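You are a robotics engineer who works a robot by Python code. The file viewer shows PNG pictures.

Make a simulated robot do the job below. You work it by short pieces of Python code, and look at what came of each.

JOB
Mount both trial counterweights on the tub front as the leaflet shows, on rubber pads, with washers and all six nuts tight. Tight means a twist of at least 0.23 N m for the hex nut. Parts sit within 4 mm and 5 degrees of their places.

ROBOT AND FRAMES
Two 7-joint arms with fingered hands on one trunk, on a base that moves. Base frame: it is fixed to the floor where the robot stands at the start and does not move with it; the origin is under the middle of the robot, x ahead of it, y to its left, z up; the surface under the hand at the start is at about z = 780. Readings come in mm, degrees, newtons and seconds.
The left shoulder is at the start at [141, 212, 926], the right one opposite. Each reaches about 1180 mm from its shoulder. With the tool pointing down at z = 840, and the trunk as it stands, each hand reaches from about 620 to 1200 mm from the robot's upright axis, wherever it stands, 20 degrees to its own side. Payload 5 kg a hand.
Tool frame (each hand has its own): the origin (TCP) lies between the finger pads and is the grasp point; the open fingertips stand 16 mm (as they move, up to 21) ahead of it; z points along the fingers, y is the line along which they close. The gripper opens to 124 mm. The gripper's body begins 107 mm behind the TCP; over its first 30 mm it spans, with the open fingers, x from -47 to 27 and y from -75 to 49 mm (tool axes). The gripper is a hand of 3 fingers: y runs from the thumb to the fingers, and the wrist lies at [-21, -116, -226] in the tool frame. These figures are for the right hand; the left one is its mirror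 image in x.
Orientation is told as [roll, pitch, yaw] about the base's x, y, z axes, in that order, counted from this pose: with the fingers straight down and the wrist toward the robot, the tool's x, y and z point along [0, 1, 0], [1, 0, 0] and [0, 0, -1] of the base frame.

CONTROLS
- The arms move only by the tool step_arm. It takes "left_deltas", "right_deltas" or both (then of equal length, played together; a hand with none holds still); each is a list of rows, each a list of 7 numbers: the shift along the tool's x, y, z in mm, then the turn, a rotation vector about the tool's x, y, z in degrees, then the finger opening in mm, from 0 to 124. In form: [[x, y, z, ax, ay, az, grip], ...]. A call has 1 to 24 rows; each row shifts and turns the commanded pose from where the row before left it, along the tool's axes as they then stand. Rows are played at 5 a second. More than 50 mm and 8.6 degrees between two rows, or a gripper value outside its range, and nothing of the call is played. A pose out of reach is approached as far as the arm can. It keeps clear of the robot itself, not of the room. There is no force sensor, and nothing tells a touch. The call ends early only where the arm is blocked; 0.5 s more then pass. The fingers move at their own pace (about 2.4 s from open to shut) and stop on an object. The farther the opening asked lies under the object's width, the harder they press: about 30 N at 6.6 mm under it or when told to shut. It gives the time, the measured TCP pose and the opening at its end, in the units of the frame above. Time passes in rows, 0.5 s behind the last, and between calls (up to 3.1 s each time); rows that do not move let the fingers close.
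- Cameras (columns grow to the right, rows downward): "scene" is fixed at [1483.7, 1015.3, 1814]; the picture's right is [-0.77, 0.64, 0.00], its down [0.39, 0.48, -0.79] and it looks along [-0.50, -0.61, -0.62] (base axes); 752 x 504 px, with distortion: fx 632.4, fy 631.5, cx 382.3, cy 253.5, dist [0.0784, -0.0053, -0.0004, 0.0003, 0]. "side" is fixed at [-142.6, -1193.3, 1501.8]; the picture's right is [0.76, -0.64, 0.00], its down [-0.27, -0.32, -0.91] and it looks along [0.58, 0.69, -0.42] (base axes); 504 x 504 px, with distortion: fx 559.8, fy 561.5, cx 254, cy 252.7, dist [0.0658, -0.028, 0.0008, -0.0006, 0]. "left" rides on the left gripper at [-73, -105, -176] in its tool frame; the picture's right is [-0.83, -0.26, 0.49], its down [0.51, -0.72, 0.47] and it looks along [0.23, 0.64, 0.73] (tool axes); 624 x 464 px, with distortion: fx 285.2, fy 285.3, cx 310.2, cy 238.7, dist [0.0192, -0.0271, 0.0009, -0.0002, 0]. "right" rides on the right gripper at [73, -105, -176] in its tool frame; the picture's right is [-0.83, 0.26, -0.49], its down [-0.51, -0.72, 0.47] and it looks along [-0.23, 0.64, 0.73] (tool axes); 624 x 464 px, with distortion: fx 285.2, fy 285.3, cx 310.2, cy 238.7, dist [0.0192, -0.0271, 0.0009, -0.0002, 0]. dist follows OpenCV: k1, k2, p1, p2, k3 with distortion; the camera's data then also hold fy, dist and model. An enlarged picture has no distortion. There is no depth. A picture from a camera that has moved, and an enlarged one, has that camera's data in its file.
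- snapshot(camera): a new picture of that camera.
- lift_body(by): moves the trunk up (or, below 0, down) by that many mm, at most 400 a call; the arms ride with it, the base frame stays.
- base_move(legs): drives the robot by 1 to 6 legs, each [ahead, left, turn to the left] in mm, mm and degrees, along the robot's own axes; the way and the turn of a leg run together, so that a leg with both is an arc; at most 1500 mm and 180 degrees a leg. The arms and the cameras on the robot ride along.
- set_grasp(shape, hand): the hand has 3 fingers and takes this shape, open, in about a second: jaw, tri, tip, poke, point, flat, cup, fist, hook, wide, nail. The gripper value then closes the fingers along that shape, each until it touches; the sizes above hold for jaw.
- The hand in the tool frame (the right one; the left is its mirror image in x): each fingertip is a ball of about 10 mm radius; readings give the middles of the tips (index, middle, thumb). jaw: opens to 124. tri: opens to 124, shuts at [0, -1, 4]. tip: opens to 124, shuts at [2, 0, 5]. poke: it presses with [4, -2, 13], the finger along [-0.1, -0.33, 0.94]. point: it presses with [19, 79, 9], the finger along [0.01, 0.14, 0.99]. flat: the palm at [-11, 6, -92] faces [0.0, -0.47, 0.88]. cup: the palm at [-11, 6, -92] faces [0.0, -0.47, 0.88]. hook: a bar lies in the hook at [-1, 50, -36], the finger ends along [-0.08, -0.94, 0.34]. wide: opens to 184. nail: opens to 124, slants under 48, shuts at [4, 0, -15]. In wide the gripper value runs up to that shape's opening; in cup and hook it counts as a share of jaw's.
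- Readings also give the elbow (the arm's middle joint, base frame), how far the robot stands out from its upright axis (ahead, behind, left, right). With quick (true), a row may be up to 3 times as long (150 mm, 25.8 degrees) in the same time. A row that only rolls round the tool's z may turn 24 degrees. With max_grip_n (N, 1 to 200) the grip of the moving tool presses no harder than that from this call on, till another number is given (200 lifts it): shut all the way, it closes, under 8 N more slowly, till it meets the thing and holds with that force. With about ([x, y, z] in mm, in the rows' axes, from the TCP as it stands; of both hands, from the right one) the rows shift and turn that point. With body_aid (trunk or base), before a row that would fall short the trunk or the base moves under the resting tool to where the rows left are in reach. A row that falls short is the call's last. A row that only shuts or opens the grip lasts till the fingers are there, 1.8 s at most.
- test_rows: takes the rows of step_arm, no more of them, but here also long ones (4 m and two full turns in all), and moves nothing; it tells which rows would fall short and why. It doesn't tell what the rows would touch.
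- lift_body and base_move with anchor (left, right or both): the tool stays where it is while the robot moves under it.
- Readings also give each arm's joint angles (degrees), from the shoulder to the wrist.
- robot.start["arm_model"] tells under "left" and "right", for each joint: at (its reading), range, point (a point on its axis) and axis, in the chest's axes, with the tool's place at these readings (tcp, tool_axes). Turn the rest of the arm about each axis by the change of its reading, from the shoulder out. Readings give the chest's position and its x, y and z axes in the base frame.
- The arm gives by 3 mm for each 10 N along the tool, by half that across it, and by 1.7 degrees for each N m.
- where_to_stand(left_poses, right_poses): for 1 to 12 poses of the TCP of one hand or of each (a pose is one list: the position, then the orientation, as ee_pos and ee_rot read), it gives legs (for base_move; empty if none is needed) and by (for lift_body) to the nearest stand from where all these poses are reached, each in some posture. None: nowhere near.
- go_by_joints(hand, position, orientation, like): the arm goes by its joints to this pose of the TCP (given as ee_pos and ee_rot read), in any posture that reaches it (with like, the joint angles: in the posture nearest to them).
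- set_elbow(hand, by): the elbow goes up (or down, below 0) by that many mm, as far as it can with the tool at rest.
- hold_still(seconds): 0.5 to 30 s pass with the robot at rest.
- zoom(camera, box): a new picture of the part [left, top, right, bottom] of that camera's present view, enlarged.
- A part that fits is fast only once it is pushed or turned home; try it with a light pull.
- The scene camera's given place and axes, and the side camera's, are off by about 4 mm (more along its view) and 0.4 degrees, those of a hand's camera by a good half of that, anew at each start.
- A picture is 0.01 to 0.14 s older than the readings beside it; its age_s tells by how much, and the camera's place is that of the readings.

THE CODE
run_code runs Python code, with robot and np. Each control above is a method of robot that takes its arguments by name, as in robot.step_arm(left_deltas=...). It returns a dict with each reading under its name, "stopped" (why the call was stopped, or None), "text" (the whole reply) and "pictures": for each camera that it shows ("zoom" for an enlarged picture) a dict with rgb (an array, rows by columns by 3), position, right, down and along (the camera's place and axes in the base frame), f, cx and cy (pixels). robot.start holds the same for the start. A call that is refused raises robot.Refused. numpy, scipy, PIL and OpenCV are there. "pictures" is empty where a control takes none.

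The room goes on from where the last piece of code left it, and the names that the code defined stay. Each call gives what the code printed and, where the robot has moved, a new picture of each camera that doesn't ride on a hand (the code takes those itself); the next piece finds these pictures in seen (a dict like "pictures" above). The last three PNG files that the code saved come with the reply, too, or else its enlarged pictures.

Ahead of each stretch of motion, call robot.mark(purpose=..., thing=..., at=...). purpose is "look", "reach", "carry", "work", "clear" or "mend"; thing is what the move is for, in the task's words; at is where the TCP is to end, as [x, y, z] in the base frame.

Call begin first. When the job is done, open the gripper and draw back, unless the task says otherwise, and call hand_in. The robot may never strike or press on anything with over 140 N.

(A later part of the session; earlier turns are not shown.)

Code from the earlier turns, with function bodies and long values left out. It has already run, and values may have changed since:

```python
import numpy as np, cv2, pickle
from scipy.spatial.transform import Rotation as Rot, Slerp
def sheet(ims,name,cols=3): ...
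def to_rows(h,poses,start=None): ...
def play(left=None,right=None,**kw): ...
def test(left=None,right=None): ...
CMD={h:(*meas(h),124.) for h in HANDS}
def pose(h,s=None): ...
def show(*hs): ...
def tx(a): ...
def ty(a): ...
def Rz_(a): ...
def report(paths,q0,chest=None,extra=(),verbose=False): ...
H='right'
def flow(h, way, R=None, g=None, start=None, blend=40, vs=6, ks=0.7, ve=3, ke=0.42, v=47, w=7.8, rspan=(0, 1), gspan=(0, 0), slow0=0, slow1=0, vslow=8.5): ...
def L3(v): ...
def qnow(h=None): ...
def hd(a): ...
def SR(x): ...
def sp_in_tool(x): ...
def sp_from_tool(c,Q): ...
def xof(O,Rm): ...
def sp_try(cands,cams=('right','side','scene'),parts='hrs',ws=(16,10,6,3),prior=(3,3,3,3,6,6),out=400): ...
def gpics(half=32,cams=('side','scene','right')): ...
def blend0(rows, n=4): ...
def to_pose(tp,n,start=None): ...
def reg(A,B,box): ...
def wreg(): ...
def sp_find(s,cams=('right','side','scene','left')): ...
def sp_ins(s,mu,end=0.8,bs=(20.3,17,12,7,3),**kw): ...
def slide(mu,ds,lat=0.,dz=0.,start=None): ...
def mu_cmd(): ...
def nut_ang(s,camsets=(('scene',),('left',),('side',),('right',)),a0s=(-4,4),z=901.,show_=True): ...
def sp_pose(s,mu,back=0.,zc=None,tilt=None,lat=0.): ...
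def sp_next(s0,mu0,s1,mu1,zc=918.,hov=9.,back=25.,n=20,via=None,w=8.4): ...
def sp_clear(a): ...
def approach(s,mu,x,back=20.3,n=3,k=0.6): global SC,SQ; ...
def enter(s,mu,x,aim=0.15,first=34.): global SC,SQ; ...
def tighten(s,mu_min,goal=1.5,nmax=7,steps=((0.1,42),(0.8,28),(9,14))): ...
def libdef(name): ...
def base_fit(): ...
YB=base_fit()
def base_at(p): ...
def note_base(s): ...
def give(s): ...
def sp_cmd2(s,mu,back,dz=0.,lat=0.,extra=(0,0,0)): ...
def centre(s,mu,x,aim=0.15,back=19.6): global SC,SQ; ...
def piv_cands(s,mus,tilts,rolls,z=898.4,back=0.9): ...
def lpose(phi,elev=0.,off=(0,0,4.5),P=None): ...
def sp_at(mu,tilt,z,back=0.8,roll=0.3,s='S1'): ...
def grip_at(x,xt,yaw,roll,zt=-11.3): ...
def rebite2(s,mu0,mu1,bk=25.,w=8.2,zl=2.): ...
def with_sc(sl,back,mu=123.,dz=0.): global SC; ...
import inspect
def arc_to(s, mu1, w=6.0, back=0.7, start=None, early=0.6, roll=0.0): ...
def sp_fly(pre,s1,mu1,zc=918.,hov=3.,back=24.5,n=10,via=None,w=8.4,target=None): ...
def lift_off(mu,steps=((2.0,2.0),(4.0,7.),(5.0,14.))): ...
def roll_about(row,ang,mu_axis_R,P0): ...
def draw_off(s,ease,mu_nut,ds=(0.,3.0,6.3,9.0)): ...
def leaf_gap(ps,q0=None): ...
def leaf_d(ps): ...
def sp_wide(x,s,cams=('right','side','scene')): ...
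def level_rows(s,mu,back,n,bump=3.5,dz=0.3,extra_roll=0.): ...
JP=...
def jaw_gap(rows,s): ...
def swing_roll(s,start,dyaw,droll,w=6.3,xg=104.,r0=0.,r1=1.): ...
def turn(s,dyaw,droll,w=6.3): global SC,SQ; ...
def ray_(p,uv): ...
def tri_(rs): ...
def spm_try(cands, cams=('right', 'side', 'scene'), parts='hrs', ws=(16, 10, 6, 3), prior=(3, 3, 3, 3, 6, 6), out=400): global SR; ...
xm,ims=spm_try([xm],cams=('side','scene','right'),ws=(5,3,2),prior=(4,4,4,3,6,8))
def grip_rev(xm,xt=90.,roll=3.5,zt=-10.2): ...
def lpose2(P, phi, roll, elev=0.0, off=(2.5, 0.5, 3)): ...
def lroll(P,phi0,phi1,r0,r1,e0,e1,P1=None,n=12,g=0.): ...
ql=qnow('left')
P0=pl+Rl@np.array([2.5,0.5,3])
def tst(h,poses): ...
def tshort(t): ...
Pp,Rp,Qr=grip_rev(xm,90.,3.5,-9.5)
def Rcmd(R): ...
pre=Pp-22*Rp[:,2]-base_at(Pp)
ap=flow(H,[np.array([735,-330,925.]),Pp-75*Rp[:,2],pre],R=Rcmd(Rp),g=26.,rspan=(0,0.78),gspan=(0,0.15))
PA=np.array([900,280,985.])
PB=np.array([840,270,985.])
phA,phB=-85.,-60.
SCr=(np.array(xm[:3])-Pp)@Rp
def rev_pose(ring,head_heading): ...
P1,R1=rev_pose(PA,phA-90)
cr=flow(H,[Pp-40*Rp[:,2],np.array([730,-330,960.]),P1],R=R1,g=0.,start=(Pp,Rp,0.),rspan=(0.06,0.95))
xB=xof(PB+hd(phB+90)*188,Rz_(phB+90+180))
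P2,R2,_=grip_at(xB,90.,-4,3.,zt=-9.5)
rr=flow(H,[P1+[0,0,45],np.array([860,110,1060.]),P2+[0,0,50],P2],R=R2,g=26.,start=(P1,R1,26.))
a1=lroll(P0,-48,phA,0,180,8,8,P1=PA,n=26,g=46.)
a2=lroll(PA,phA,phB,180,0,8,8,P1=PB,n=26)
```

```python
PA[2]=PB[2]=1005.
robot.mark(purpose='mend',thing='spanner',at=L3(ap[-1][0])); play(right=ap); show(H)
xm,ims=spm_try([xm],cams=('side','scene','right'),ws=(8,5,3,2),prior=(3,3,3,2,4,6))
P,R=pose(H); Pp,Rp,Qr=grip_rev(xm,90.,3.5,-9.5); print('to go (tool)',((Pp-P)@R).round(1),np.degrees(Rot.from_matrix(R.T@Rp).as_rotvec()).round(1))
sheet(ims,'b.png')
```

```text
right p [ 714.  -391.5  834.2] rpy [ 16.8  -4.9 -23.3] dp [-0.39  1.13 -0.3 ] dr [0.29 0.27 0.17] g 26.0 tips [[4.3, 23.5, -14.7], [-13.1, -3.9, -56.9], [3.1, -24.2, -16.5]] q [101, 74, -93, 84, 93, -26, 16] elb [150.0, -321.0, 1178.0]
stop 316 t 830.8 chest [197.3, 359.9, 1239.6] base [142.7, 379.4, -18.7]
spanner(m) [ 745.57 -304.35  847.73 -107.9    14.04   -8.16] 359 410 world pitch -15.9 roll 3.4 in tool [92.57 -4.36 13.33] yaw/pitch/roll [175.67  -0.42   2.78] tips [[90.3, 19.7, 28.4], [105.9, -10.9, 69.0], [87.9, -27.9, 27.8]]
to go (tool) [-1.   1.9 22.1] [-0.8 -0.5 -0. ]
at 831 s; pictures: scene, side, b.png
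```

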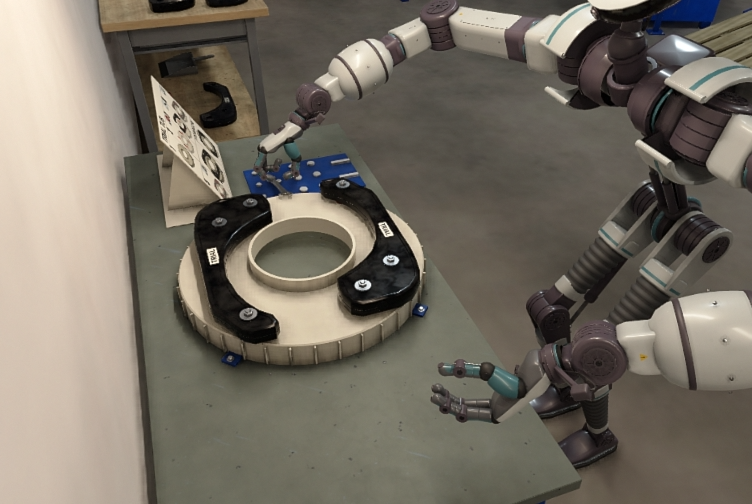

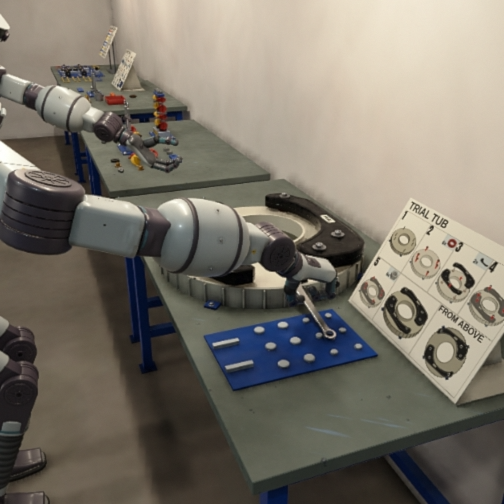

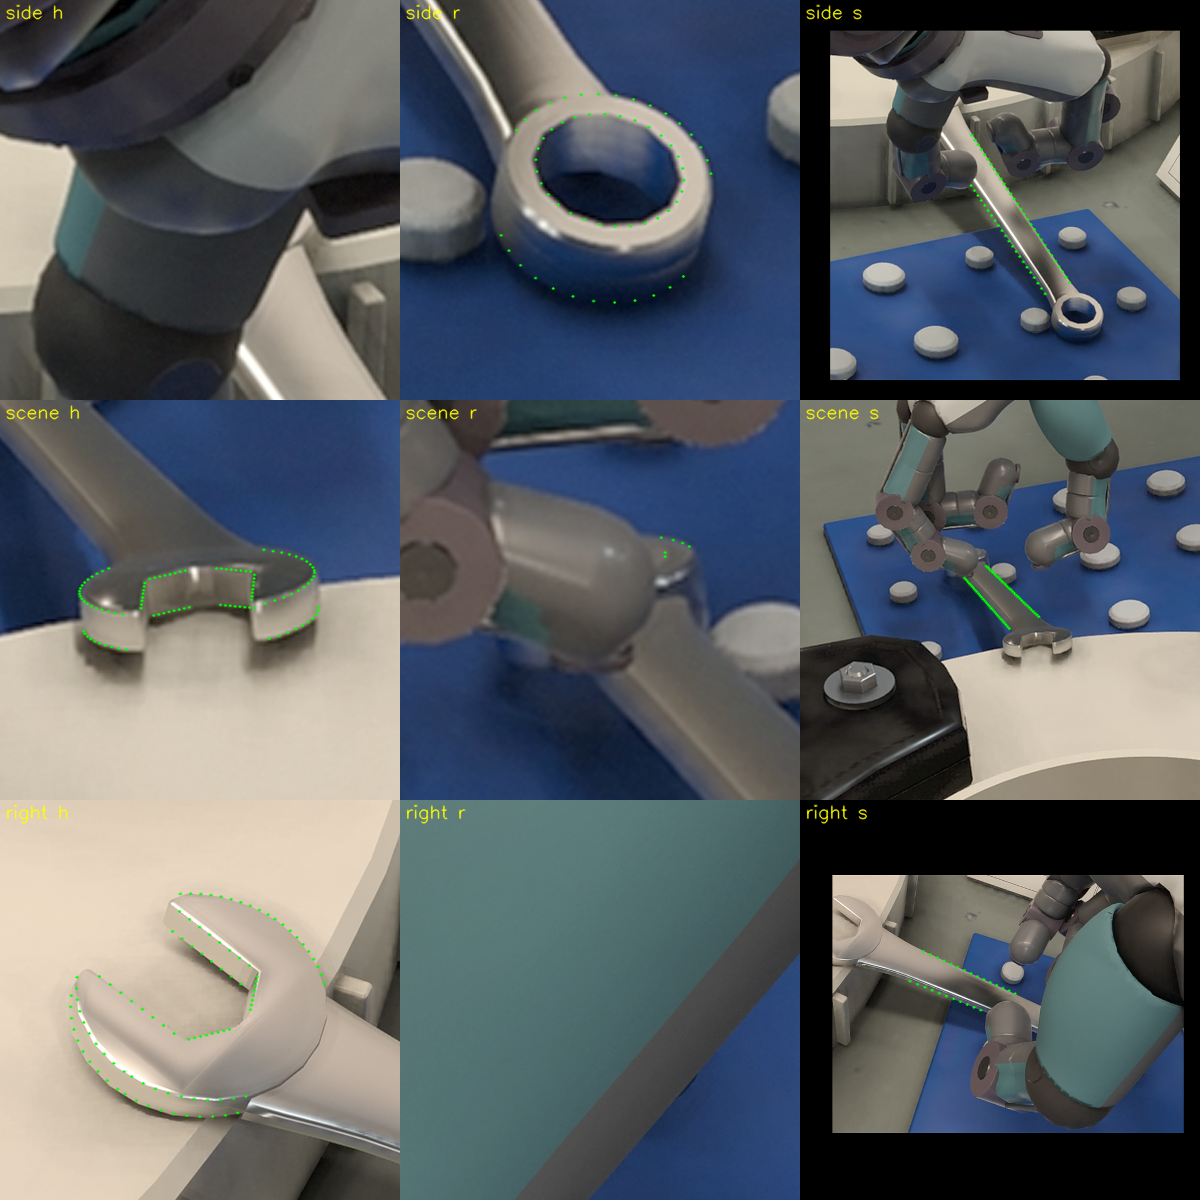

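```python
Pp,Rp,Qr=grip_rev(xm,90.,3.0,-10.3)
p,R,g=CMD[H]; P,Rm=pose(H); bs=0.5*(P-p)+0.5*base_at(P); tg=Pp-bs; Rt=Rcmd(Rp); w_=Rot.from_matrix(Rt@R.T).as_rotvec()
a=[(p+(tg-p)*u,Rot.from_rotvec(min(1,u*1.4)*w_).as_matrix()@R,26.) for u in (0.25,0.6,0.88,1.)]+[(tg,Rt,26.),(tg,Rt,0.)]
robot.mark(purpose='mend',thing='spanner',at=L3(tg)); play(right=a,max_grip_n=11); show(H)
xm,ims=spm_try([xm,xof(xm[:3],SR(xm)@tx(6)),xof(xm[:3],SR(xm)@tx(-6))],cams=('side','scene','right'),ws=(8,5,3,2),prior=(3,3,3,2,4,6))
sheet(ims[3:4]+ims[1:2]+ims[6:7]+gpics(),'b.png')
```

```text
right p [ 718.7 -387.6  811.3] rpy [ 16.2  -5.2 -23.2] dp [-0.55  0.99 -1.3 ] dr [-0.1   0.17  0.37] g 11.6 tips [[6.1, 14.0, -15.5], [-12.2, -3.6, -62.9], [3.1, -18.1, -16.9]] q [102, 73, -96, 83, 92, -24, 17] elb [160.0, -323.0, 1174.0]
stop 317 t 833.2 chest [197.6, 358.3, 1238.1] base [142.7, 379.4, -18.7]
spanner(m) [ 745.54 -303.55  846.58 -107.32   15.82   -1.52] 218 328 world pitch -15.5 roll -3.2 in tool [94.34 -5.2  -9.97] yaw/pitch/roll [176.2   -0.22   9.76] tips [[89.3, 12.2, 7.4], [106.6, -14.3, 50.8], [90.2, -19.8, 3.3]]
at 833 s; pictures: scene, side, b.png
```

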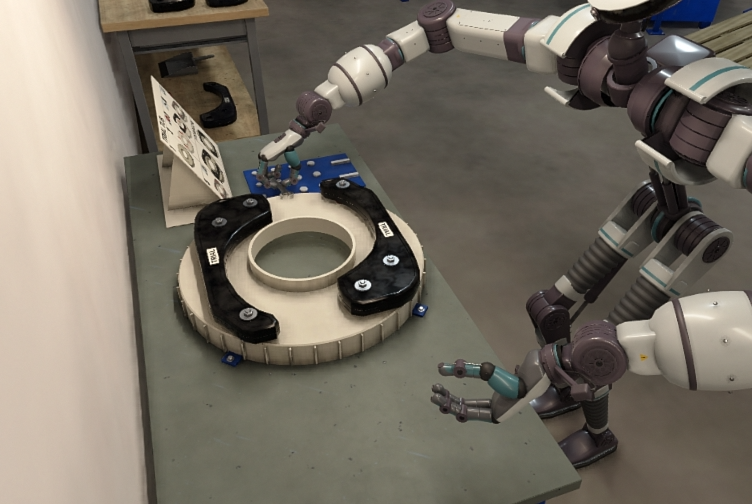

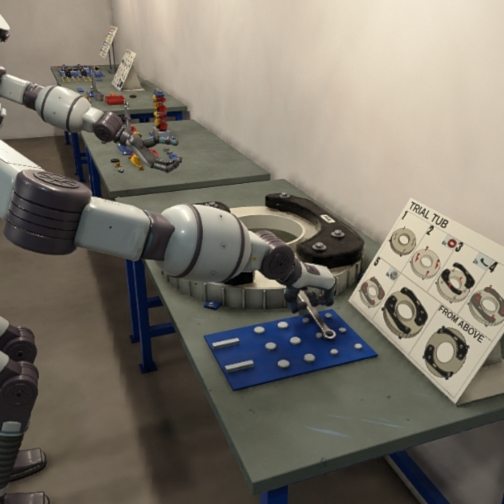

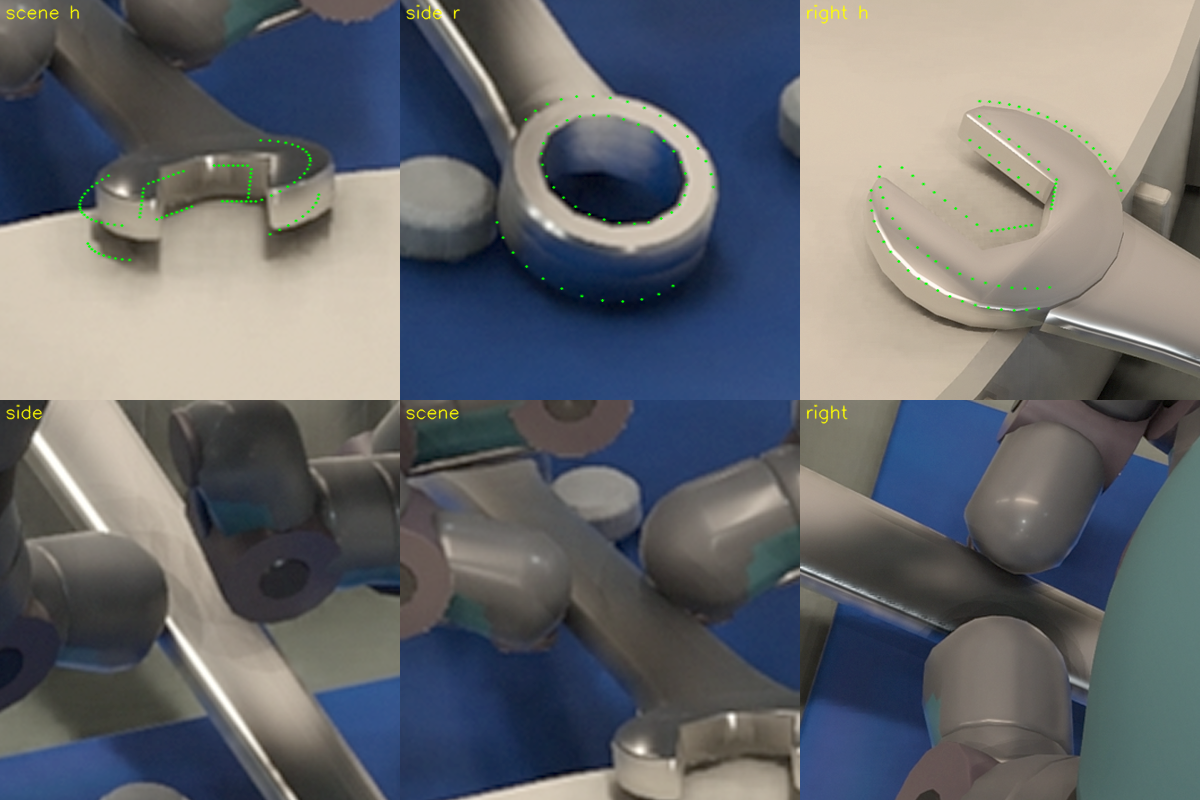

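```python
xm0=np.array([745.57,-304.35,847.73,-107.9,14.04,-8.16])
def spm_near(x0,lats=(0,),dzs=(0,),drs=(0,),dps=(0,),dys=(0,),cams=('side','scene','right'),ws=(8,5,3,2),m=True,piv=90.):
    Rm=SR(x0); c=[]
    for l in lats:
        for dz in dzs:
            for dr in drs:
                for dp in dps:
                    for dy in dys:
                        pv=np.array(x0[:3])+Rm@np.array([piv,l,dz]); Rq=Rm@Rz_(dy)@ty(dp)@tx(dr); c.append(xof(pv-Rq[:,0]*piv,Rq))
    f=spm_try if m else sp_try
    x,ims=f(c,cams=cams,ws=ws,prior=(3,3,3,2,4,6)); return f([x],cams=cams,ws=(4,2.5,2),prior=(3,3,3,2,4,6))
xm,ims=spm_near(xm0,lats=(-1.3,-2.5),drs=(0,-4,4),dys=(0,1))
sheet(ims,'b.png')
```

```text
spanner(m) [ 742.42 -303.25  847.8  -106.95   14.65   -6.68] 305 373 world pitch -16.0 roll 2.1 in tool [ 93.84  -8.06 -11.66] yaw/pitch/roll [175.17   0.32   4.59] tips [[89.3, 14.2, 5.5], [105.8, -8.6, 51.3], [89.5, -18.1, 4.3]]
spanner(m) [ 742.16 -303.36  847.64 -106.95   14.35   -7.54] 299 379 world pitch -15.9 roll 3.0 in tool [ 93.61  -8.28 -11.59] yaw/pitch/roll [175.05   0.29   3.7 ] tips [[89.1, 14.3, 5.3], [105.6, -7.8, 51.5], [89.3, -17.9, 4.6]]
at 833 s; pictures: b.png
```

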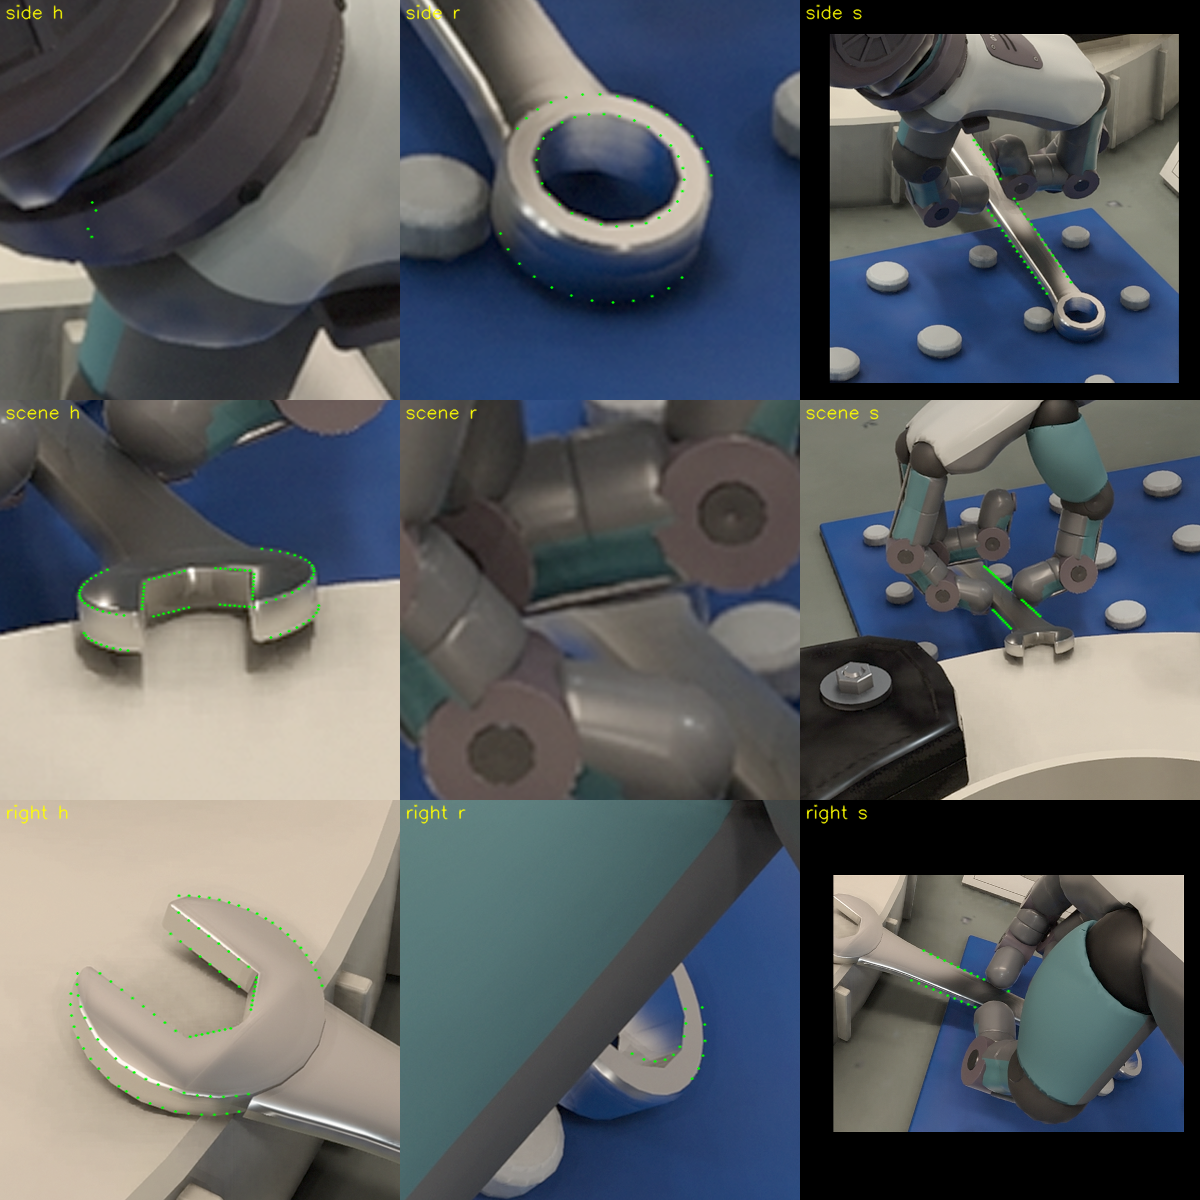

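```python
SC,SQ=sp_in_tool(xm); p,R,g=CMD[H]
a=[(p+np.array([0,0,1.])*d,R,0.) for d in (2,7,14,20)]
robot.mark(purpose='mend',thing='spanner',at=L3(a[-1][0])); play(right=a); show(H)
xm,ims=spm_near(sp_from_tool(SC,SQ),drs=(0,-8,8,-18,18),dps=(0,3,-3),ws=(12,8,5,3))
sheet(ims[3:4]+ims[1:2]+ims[6:7]+gpics(),'b.png')
```

```text
right p [ 718.4 -387.8  831.2] rpy [ 16.1  -5.2 -23.2] dp [-0.86  0.75 -1.37] dr [-0.23  0.21  0.31] g 7.3 tips [[6.2, 12.6, -13.7], [-11.7, -4.2, -67.4], [3.4, -18.5, -16.2]] q [103, 74, -95, 85, 91, -26, 18] elb [153.0, -326.0, 1181.0]
stop 318 t 834.5 chest [197.7, 358.2, 1238.1] base [142.7, 379.4, -18.7]
spanner(m) [ 742.8  -301.89  859.29 -106.37   13.02    5.67] 155 241 world pitch -10.8 roll -9.1 in tool [93.16 -8.89 -3.33] yaw/pitch/roll [175.12  -4.69  15.49] tips [[89.0, 12.6, 6.8], [109.8, -19.2, 52.0], [89.4, -18.1, 0.7]]
spanner(m) [ 742.98 -301.73  858.68 -106.67   12.52    7.17] 153 245 world pitch -9.9 roll -10.4 in tool [93.2  -8.85 -2.68] yaw/pitch/roll [175.33  -5.68  16.72] tips [[89.1, 13.0, 6.3], [110.8, -19.6, 50.5], [89.6, -17.6, -0.5]]
at 834 s; pictures: scene, side, b.png
```

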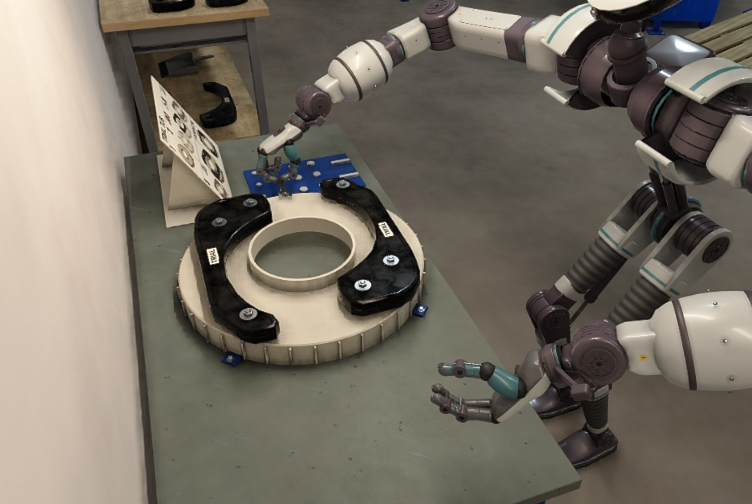

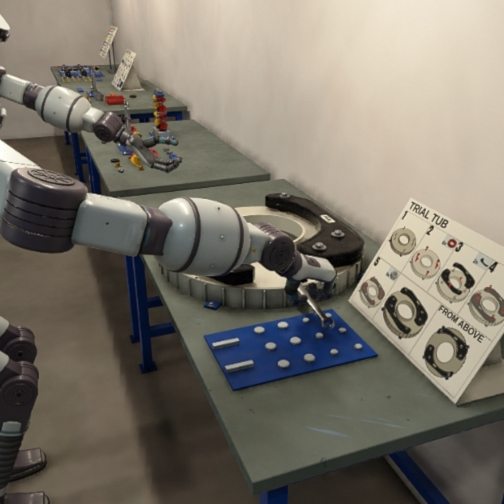

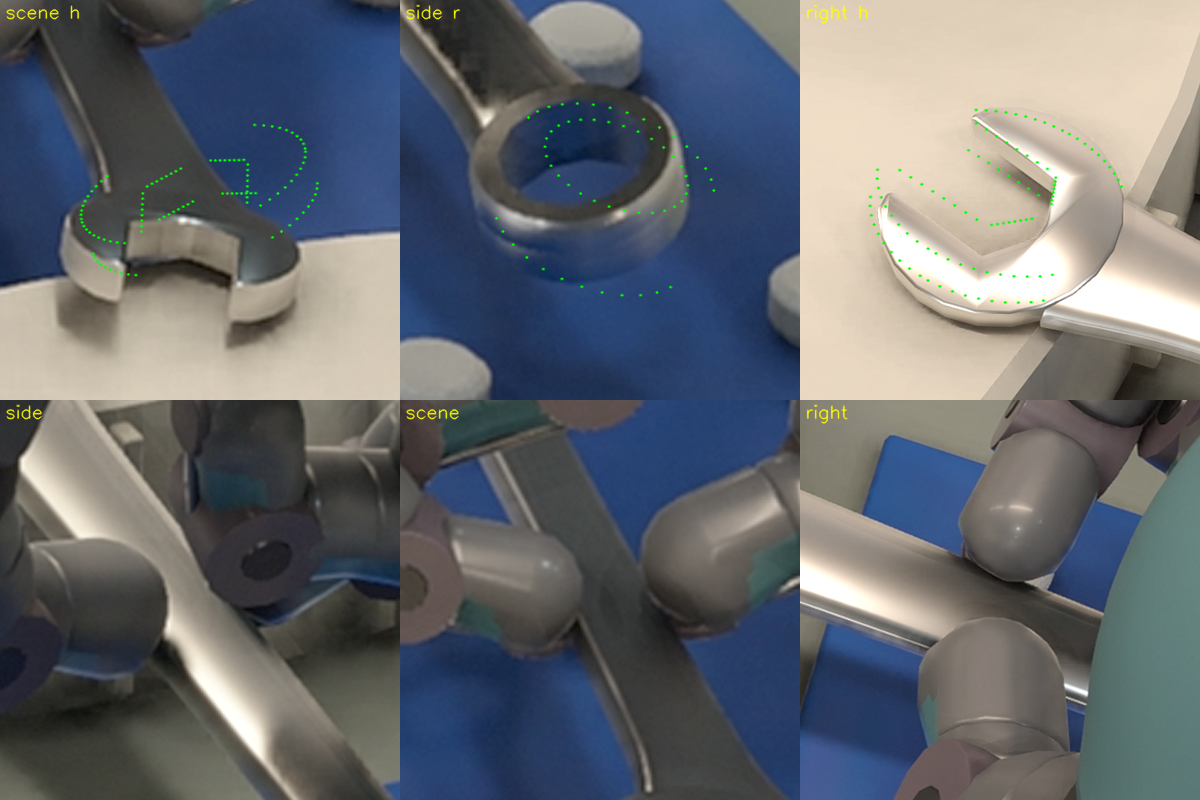

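```python
x0=sp_from_tool(SC,SQ)
xm,ims=spm_near(x0,lats=(0,),dzs=(-1.5,),drs=(8,15,22),dps=(-8,-10.5,-13),dys=(0,2),ws=(12,8,5,3))
sheet(ims,'b.png')
```

```text
spanner(m) [ 746.63 -301.73  848.87 -109.08   -0.5   -16.38] 198 325 world pitch -4.8 roll 15.6 in tool [91.79 -6.39  7.4 ] yaw/pitch/roll [175.59 -10.81 -10.22] tips [[89.2, 12.9, 2.4], [115.5, 3.0, 54.3], [90.1, -17.5, 9.8]]
spanner(m) [ 746.71 -301.79  848.92 -109.3    -0.64  -16.65] 202 314 world pitch -4.8 roll 15.9 in tool [91.78 -6.29  7.35] yaw/pitch/roll [175.8  -10.81 -10.53] tips [[89.1, 13.1, 2.3], [115.5, 3.6, 54.2], [90.1, -17.3, 9.8]]
at 834 s; pictures: b.png
```

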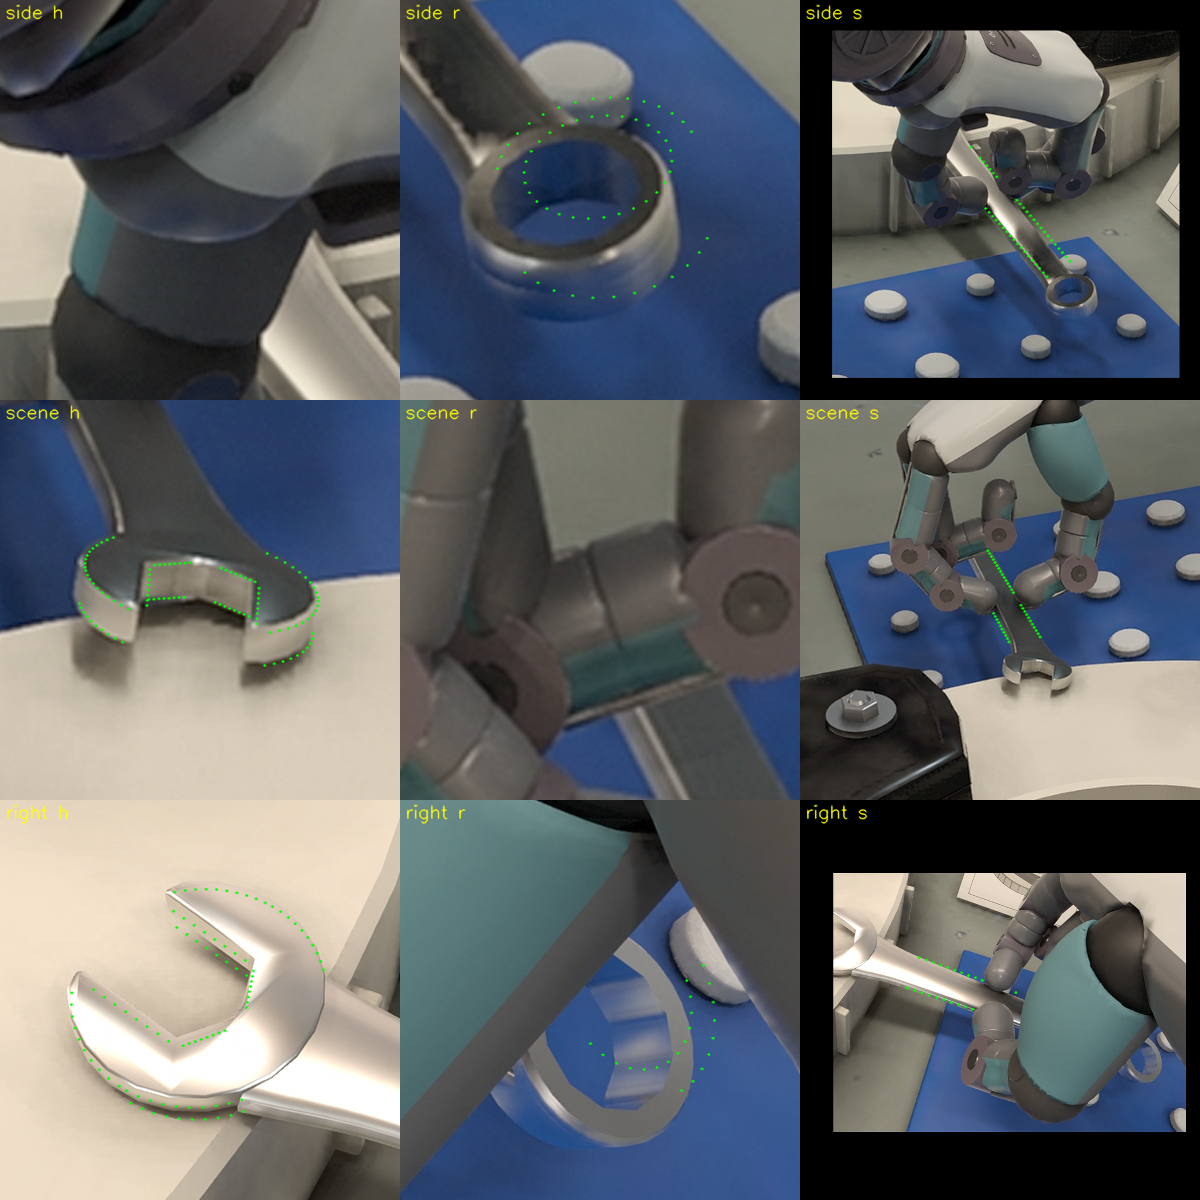

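```python
xm1=xm.copy()
xm,ims=spm_near(xm1,lats=(0,1),dzs=(0,1.2),drs=(0,4),dps=(1.2,2.2),dys=(-1.5,-0.5),ws=(10,6,4,2.5),piv=0.)
sheet(ims,'b.png')
P,R=pose(H); print('low points of the head',np.sort((xm[:3]+(JP*np.array([1,-1,1]))@SR(xm).T)[:,2])[:3].round(1))
```

```text
spanner(m) [ 747.75 -301.47  850.01 -110.92    0.52  -16.47] 304 374 world pitch -6.3 roll 15.2 in tool [92.74 -5.36  6.58] yaw/pitch/roll [177.42  -9.52  -9.87] tips [[89.4, 14.8, 3.2], [115.2, 5.5, 55.5], [91.2, -15.7, 10.5]]
spanner(m) [ 747.72 -301.47  849.98 -110.91    0.54  -16.44] 304 373 world pitch -6.3 roll 15.1 in tool [92.71 -5.39  6.6 ] yaw/pitch/roll [177.4   -9.52  -9.84] tips [[89.4, 14.8, 3.2], [115.2, 5.5, 55.6], [91.2, -15.7, 10.5]]
low points of the head [843.5 845.1 846.4]
at 834 s; pictures: b.png
```

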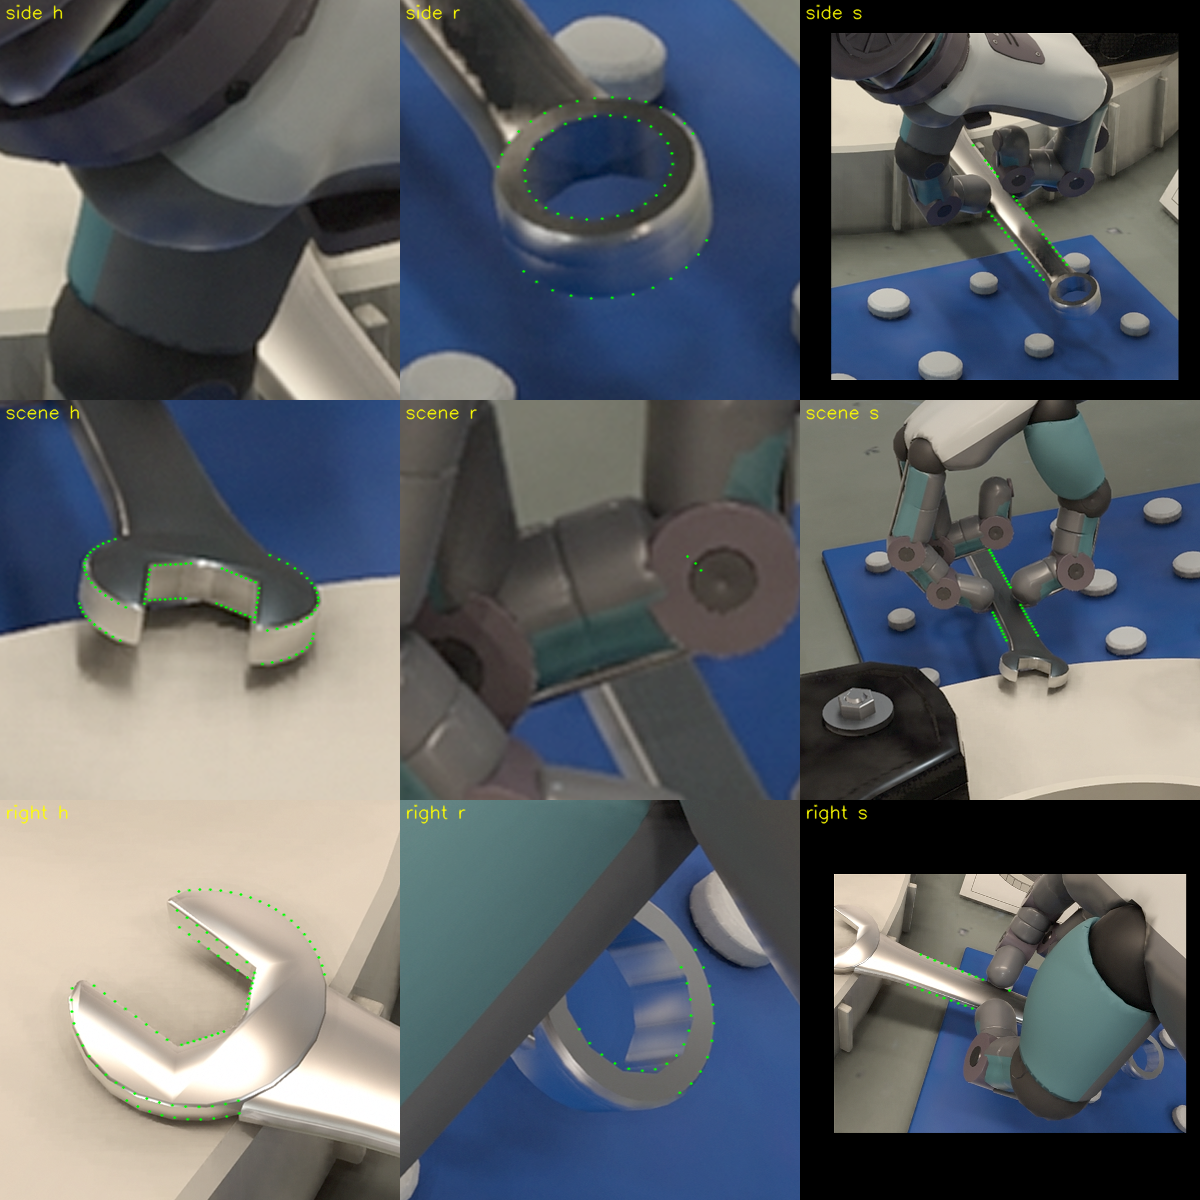

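```python
SC,SQ=sp_in_tool(xm); p,R,g=CMD[H]
a=[(p+np.array([0,0,1.])*d,R,0.) for d in (3,9,16)]
robot.mark(purpose='mend',thing='spanner',at=L3(a[-1][0])); play(right=a); show(H)
xm,ims=spm_near(sp_from_tool(SC,SQ),drs=(0,6,12),dps=(0,-2.5,-5,-7.5,-10),dys=(0,),ws=(12,8,5,3))
sheet(ims[3:4]+ims[1:2]+ims[6:7]+gpics(),'b.png')
```

```text
right p [ 718.9 -386.9  847.2] rpy [ 16.1  -5.2 -23.2] dp [-0.41  1.71 -1.41] dr [-0.21  0.16  0.36] g 6.5 tips [[6.2, 12.6, -13.7], [-12.4, -3.1, -70.7], [3.4, -18.5, -16.2]] q [104, 74, -94, 86, 91, -27, 19] elb [151.0, -328.0, 1185.0]
stop 319 t 835.5 chest [197.6, 358.3, 1238.1] base [142.7, 379.4, -18.7]
spanner(m) [ 749.38 -300.88  863.8  -111.43   -2.19  -19.  ] 248 360 world pitch -4.8 roll 18.5 in tool [92.22 -4.24  8.86] yaw/pitch/roll [177.88 -11.09 -13.33] tips [[89.3, 14.5, 2.4], [117.9, 10.1, 57.1], [91.4, -15.4, 11.3]]
spanner(m) [ 749.45 -300.83  863.74 -111.41   -2.31  -19.38] 258 349 world pitch -4.8 roll 18.9 in tool [92.28 -4.21  8.95] yaw/pitch/roll [177.84 -11.07 -13.73] tips [[89.4, 14.5, 2.4], [118.0, 10.4, 57.2], [91.5, -15.4, 11.5]]
at 835 s; pictures: scene, side, b.png
```

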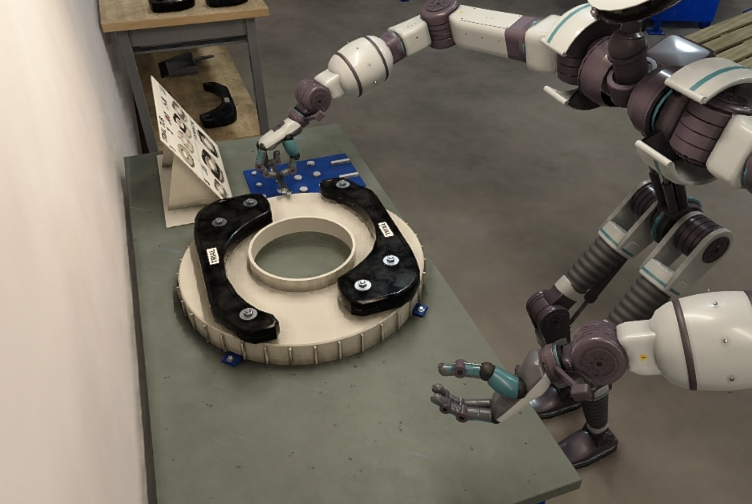

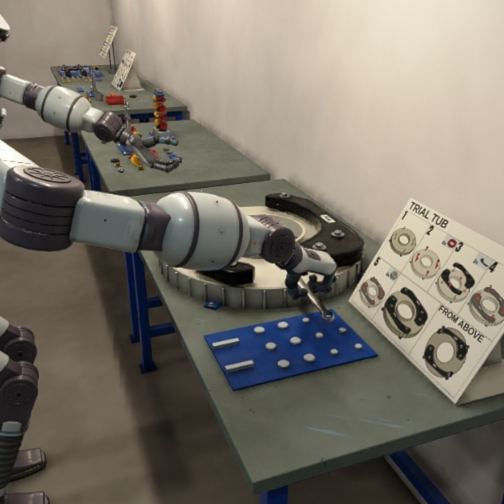

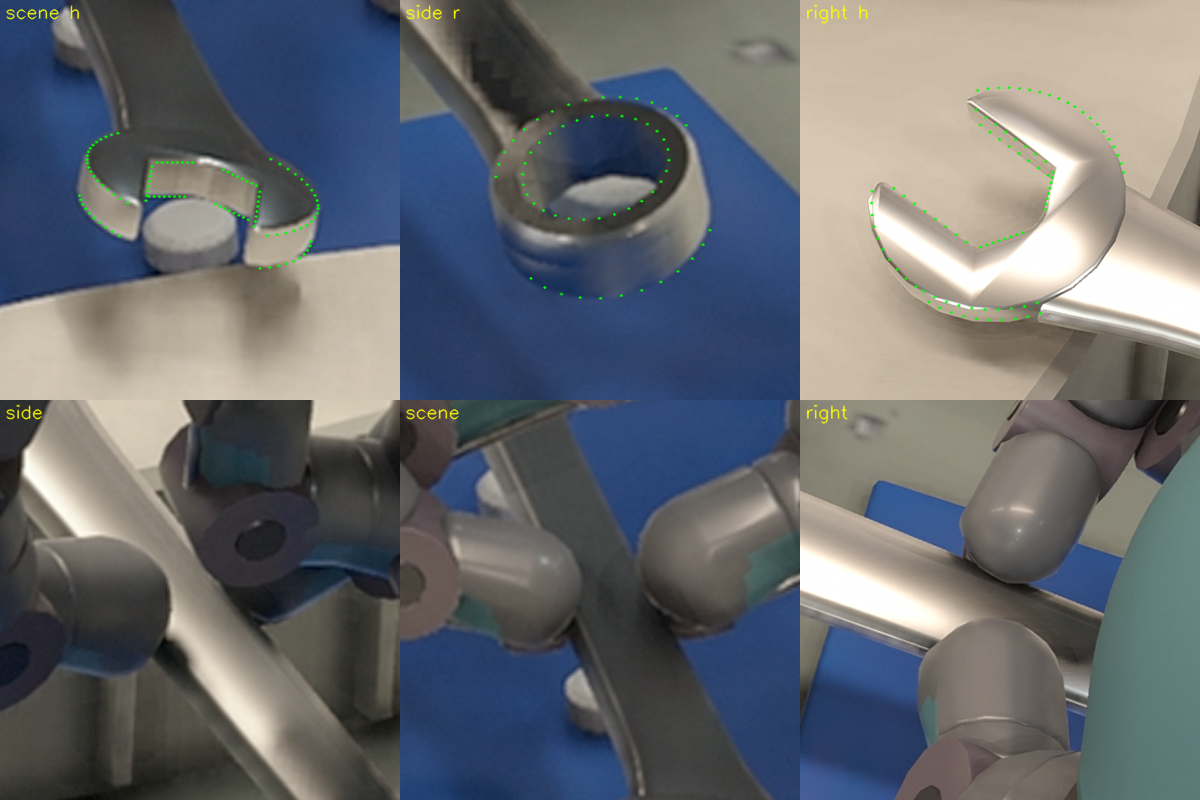

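```python
SC,SQ=sp_in_tool(xm); p,R,g=CMD[H]; P,Rm=pose(H)
Rs_=SR(xm); hdg=np.degrees(np.arctan2(Rs_[1,0],Rs_[0,0])); dpsi=(phA+90)-hdg; print(hdg,dpsi)
R1=Rz_(dpsi)@R; P1=PA-R1@(SC+SQ@np.array([188,0,0.])); P1=P1-base_at(P1)
def lring(xs,phi,flip,elev=4.,off=(1.5,0.5,3.),back=0.,drift=(-3.8,-1.0,0.3)):
    # left hand on the ring of spanner pose xs; flip: fingers on the upper side
    Rs_=SR(xs); n=Rs_[:,2]; z0=hd(phi)-n*(hd(phi)@n); z0/=np.linalg.norm(z0); y=n if flip else -n
    Rl=np.c_[np.cross(y,z0),y,z0]@tx(elev); ring=np.array(xs[:3])+Rs_[:,0]*188
    return ring-Rl@np.array(off)-back*Rl[:,2]-np.array(drift),Rl
xA=xof(PA-Rz_(dpsi)@Rs_[:,0]*188,Rz_(dpsi)@Rs_); PLa,RLa=lring(xA,phA,True,elev=0.,back=60.); print(RLa.round(2),PLa.round())
cr=flow(H,[np.array([722,-350,955.]),np.array([760,-60,1000.]),P1],R=R1,g=0.,v=38,w=6.,rspan=(0.05,0.95),blend=70)
# left: roll the long way round, as tested
base_rows=lroll(P0,-48,phA,0,180,8,18,P1=PA,n=40,g=46.); pe,Re,_=base_rows[-1]; dw=Rot.from_matrix(Re.T@RLa).as_rotvec(); print(np.degrees(dw).round(1))
n=max(len(cr),29); ts=np.linspace(0,1,n+1)[1:]; us=0.6*ts+0.4*(0.5-0.5*np.cos(np.pi*ts)); lr=[]
for u in us:
    q_,R_l=lpose2(P0+(PA-P0)*u,-48+(phA+48)*u,180*u,8+10*u); lr.append((q_+(PLa-pe)*u,R_l@Rot.from_rotvec(dw*u).as_matrix(),46.))
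cr2=cr+[cr[-1]]*(n-len(cr)); print(len(cr),n)
print(report({'left':lr,H:cr2},{h:qnow(h) for h in ('left','right')})); print(test(left=lr,right=cr2)[:200])
print(max(np.degrees(Rot.from_matrix(a_[1].T@b_[1]).magnitude()) for a_,b_ in zip([CMD['left']]+lr,lr)))
print(np.array([q[0] for q in cr]).round(0).tolist())
```

```text
-110.60513810161446 115.60513810161446
[[ 0.99  0.11  0.06]
 [ 0.09 -0.32 -0.94]
 [-0.08  0.94 -0.32]] [ 899.  341. 1025.]
[ 0.9 -1.5 -4.6]
28 29
 | left margin 5 (j7) room 126 dq 15.1 err 0.0 end [108, 67, -107, 98, -136, -53, -139] | right margin 35 (j6) room 172 dq 5.0 err 0.0 end [112, 20, -84, 81, 126, -78, -50] | gap 85
every row is in reach
left fingertips at the last pose, as now bent (base frame): [[890.0, 324.0, 1052.0], [914.0, 326.0, 1050.0], [892.0, 346.0, 995.0]]
right fingertips at the last pose, as now bent
7.690951006377366
[[719.0, -386.0, 857.0], [720.0, -380.0, 872.0], [721.0, -369.0, 900.0], [723.0, -349.0, 931.0], [726.0, -319.0, 954.0], [731.0, -285.0, 965.0], [735.0, -252.0, 970.0], [739.0, -222.0, 975.0], [743.0, -193.0, 979.0], [746.0, -165.0, 984.0], [750.0, -137.0, 988.0], [753.0, -111.0, 992.0], [757.0, -84.0, 995.0], [760.0, -57.0, 998.0], [764.0, -30.0, 1000.0], [768.0, -2.0, 1001.0], [772.0, 27.0, 1002.0], [776.0, 57.0, 1002.0], [780.0, 89.0, 1003.0], [785.0, 123.0, 1003.0], [790.0, 160.0, 1004.0], [794.0, 196.0, 1004.0], [798.0, 223.0, 1005.0], [801.0, 242.0, 1005.0], [802.0, 255.0, 1006.0], [803.0, 263.0, 1006.0], [804.0, 269.0, 1006.0], [805.0, 273.0, 1006.0]]
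at 835 s; pictures: scene, side
```

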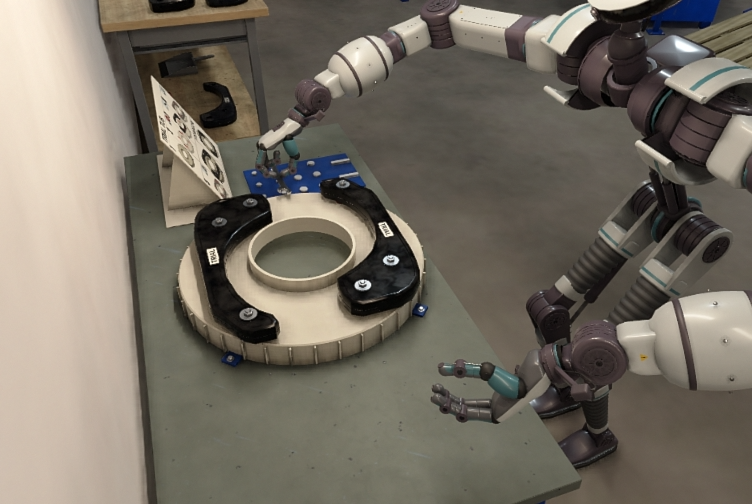

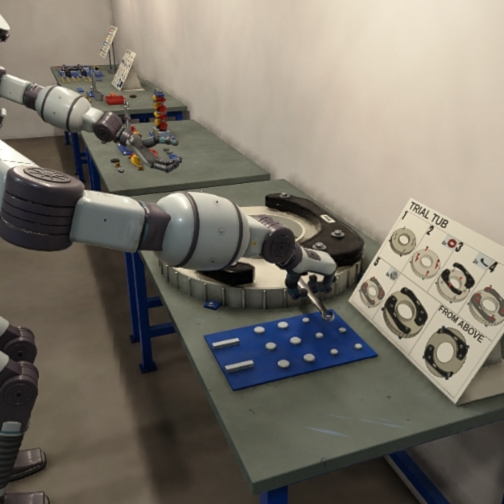

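```python
for v_,w_ in ((42,6.6),(44,7.0),(46,7.4)):
    cr=flow(H,[np.array([722,-350,955.]),np.array([760,-60,1000.]),P1],R=R1,g=0.,v=v_,w=w_,rspan=(0.02,0.98),blend=70,ve=4,ke=0.5)
    if len(cr)<=24: break
n=24; ts=np.linspace(0,1,n+1)[1:]; k=np.ones(n); k[0]=0.35;k[1]=0.7;k[-1]=0.35;k[-2]=0.7; us=np.cumsum(k)/k.sum()*0.94; lr=[]
for u in us:
    q_,R_l=lpose2(P0+(PA-P0)*u,-48+(phA+48)*u,180*u,8+10*u); lr.append((q_+(PLa-pe)*u,R_l@Rot.from_rotvec(dw*u).as_matrix(),46.))
print(len(cr),max(np.degrees(Rot.from_matrix(a_[1].T@b_[1]).magnitude()) for a_,b_ in zip([CMD['left']]+lr,lr)))
cr2=cr+[cr[-1]]*(n-len(cr)); tt=test(left=lr,right=cr2); print(tt[:30])
if tt.startswith('every') and len(cr)<=24:
    robot.mark(purpose='mend',thing='spanner',at=L3(cr[-1][0])); play(left=lr,right=cr2); show(H); show('left')
    xm,ims=spm_near(sp_from_tool(SC,SQ),drs=(0,6,12),dps=(0,-2.5,2.5),dys=(0,),ws=(12,8,5,3),cams=('scene','right','side'))
    sheet(ims,'b.png')
```

```text
24 7.725108238266765
every row is in reach
left fin
right p [ 803.3  273.8 1005. ] rpy [16.5 -5.2 92.2] dp [-1.4   0.8  -0.87] dr [-0.05  0.15  0.12] g 5.3 tips [[5.4, 11.4, -12.4], [-12.4, -3.1, -70.7], [1.9, -18.2, -16.5]] q [111, 20, -83, 81, 126, -78, -50] elb [535.0, -118.0, 1182.0]
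stop 320 t 840.7 chest [196.2, 360.6, 1240.3] base [142.7, 379.4, -18.7]
left p [ 896.9  351.1 1022.7] rpy [-41.2 -66.3 -44. ] dp [-5.43 -1.28  0.49] dr [0.   0.01 0.05] g 46.3 tips [[-8.1, 32.3, 5.0], [16.1, 33.4, 5.2], [0.3, -34.1, 4.1]] q [103, 68, -102, 100, -132, -49, -134] elb [609.0, 901.0, 1167.0]
stop 320 t 840.7 chest [196.2, 360.6, 1240.3] base [142.7, 379.4, -18.7]
spanner(m) [ 712.47  264.97 1015.1     4.28   15.33    2.31] 250 362 world pitch -1.1 roll 15.5 in tool [90.36 -4.43 15.8 ] yaw/pitch/roll [177.75 -15.17 -10.51] tips [[89.9, 13.1, 2.7], [121.8, 6.8, 56.2], [93.2, -15.6, 10.9]]
spanner(m) [ 712.51  264.76 1014.29    4.38   13.97    1.96] 334 411 world pitch -0.9 roll 14.1 in tool [90.1  -4.71 16.54] yaw/pitch/roll [177.67 -15.43  -9.11] tips [[89.9, 13.3, 3.3], [122.0, 5.6, 56.6], [93.2, -15.7, 10.9]]
at 841 s; pictures: scene, side, b.png
```

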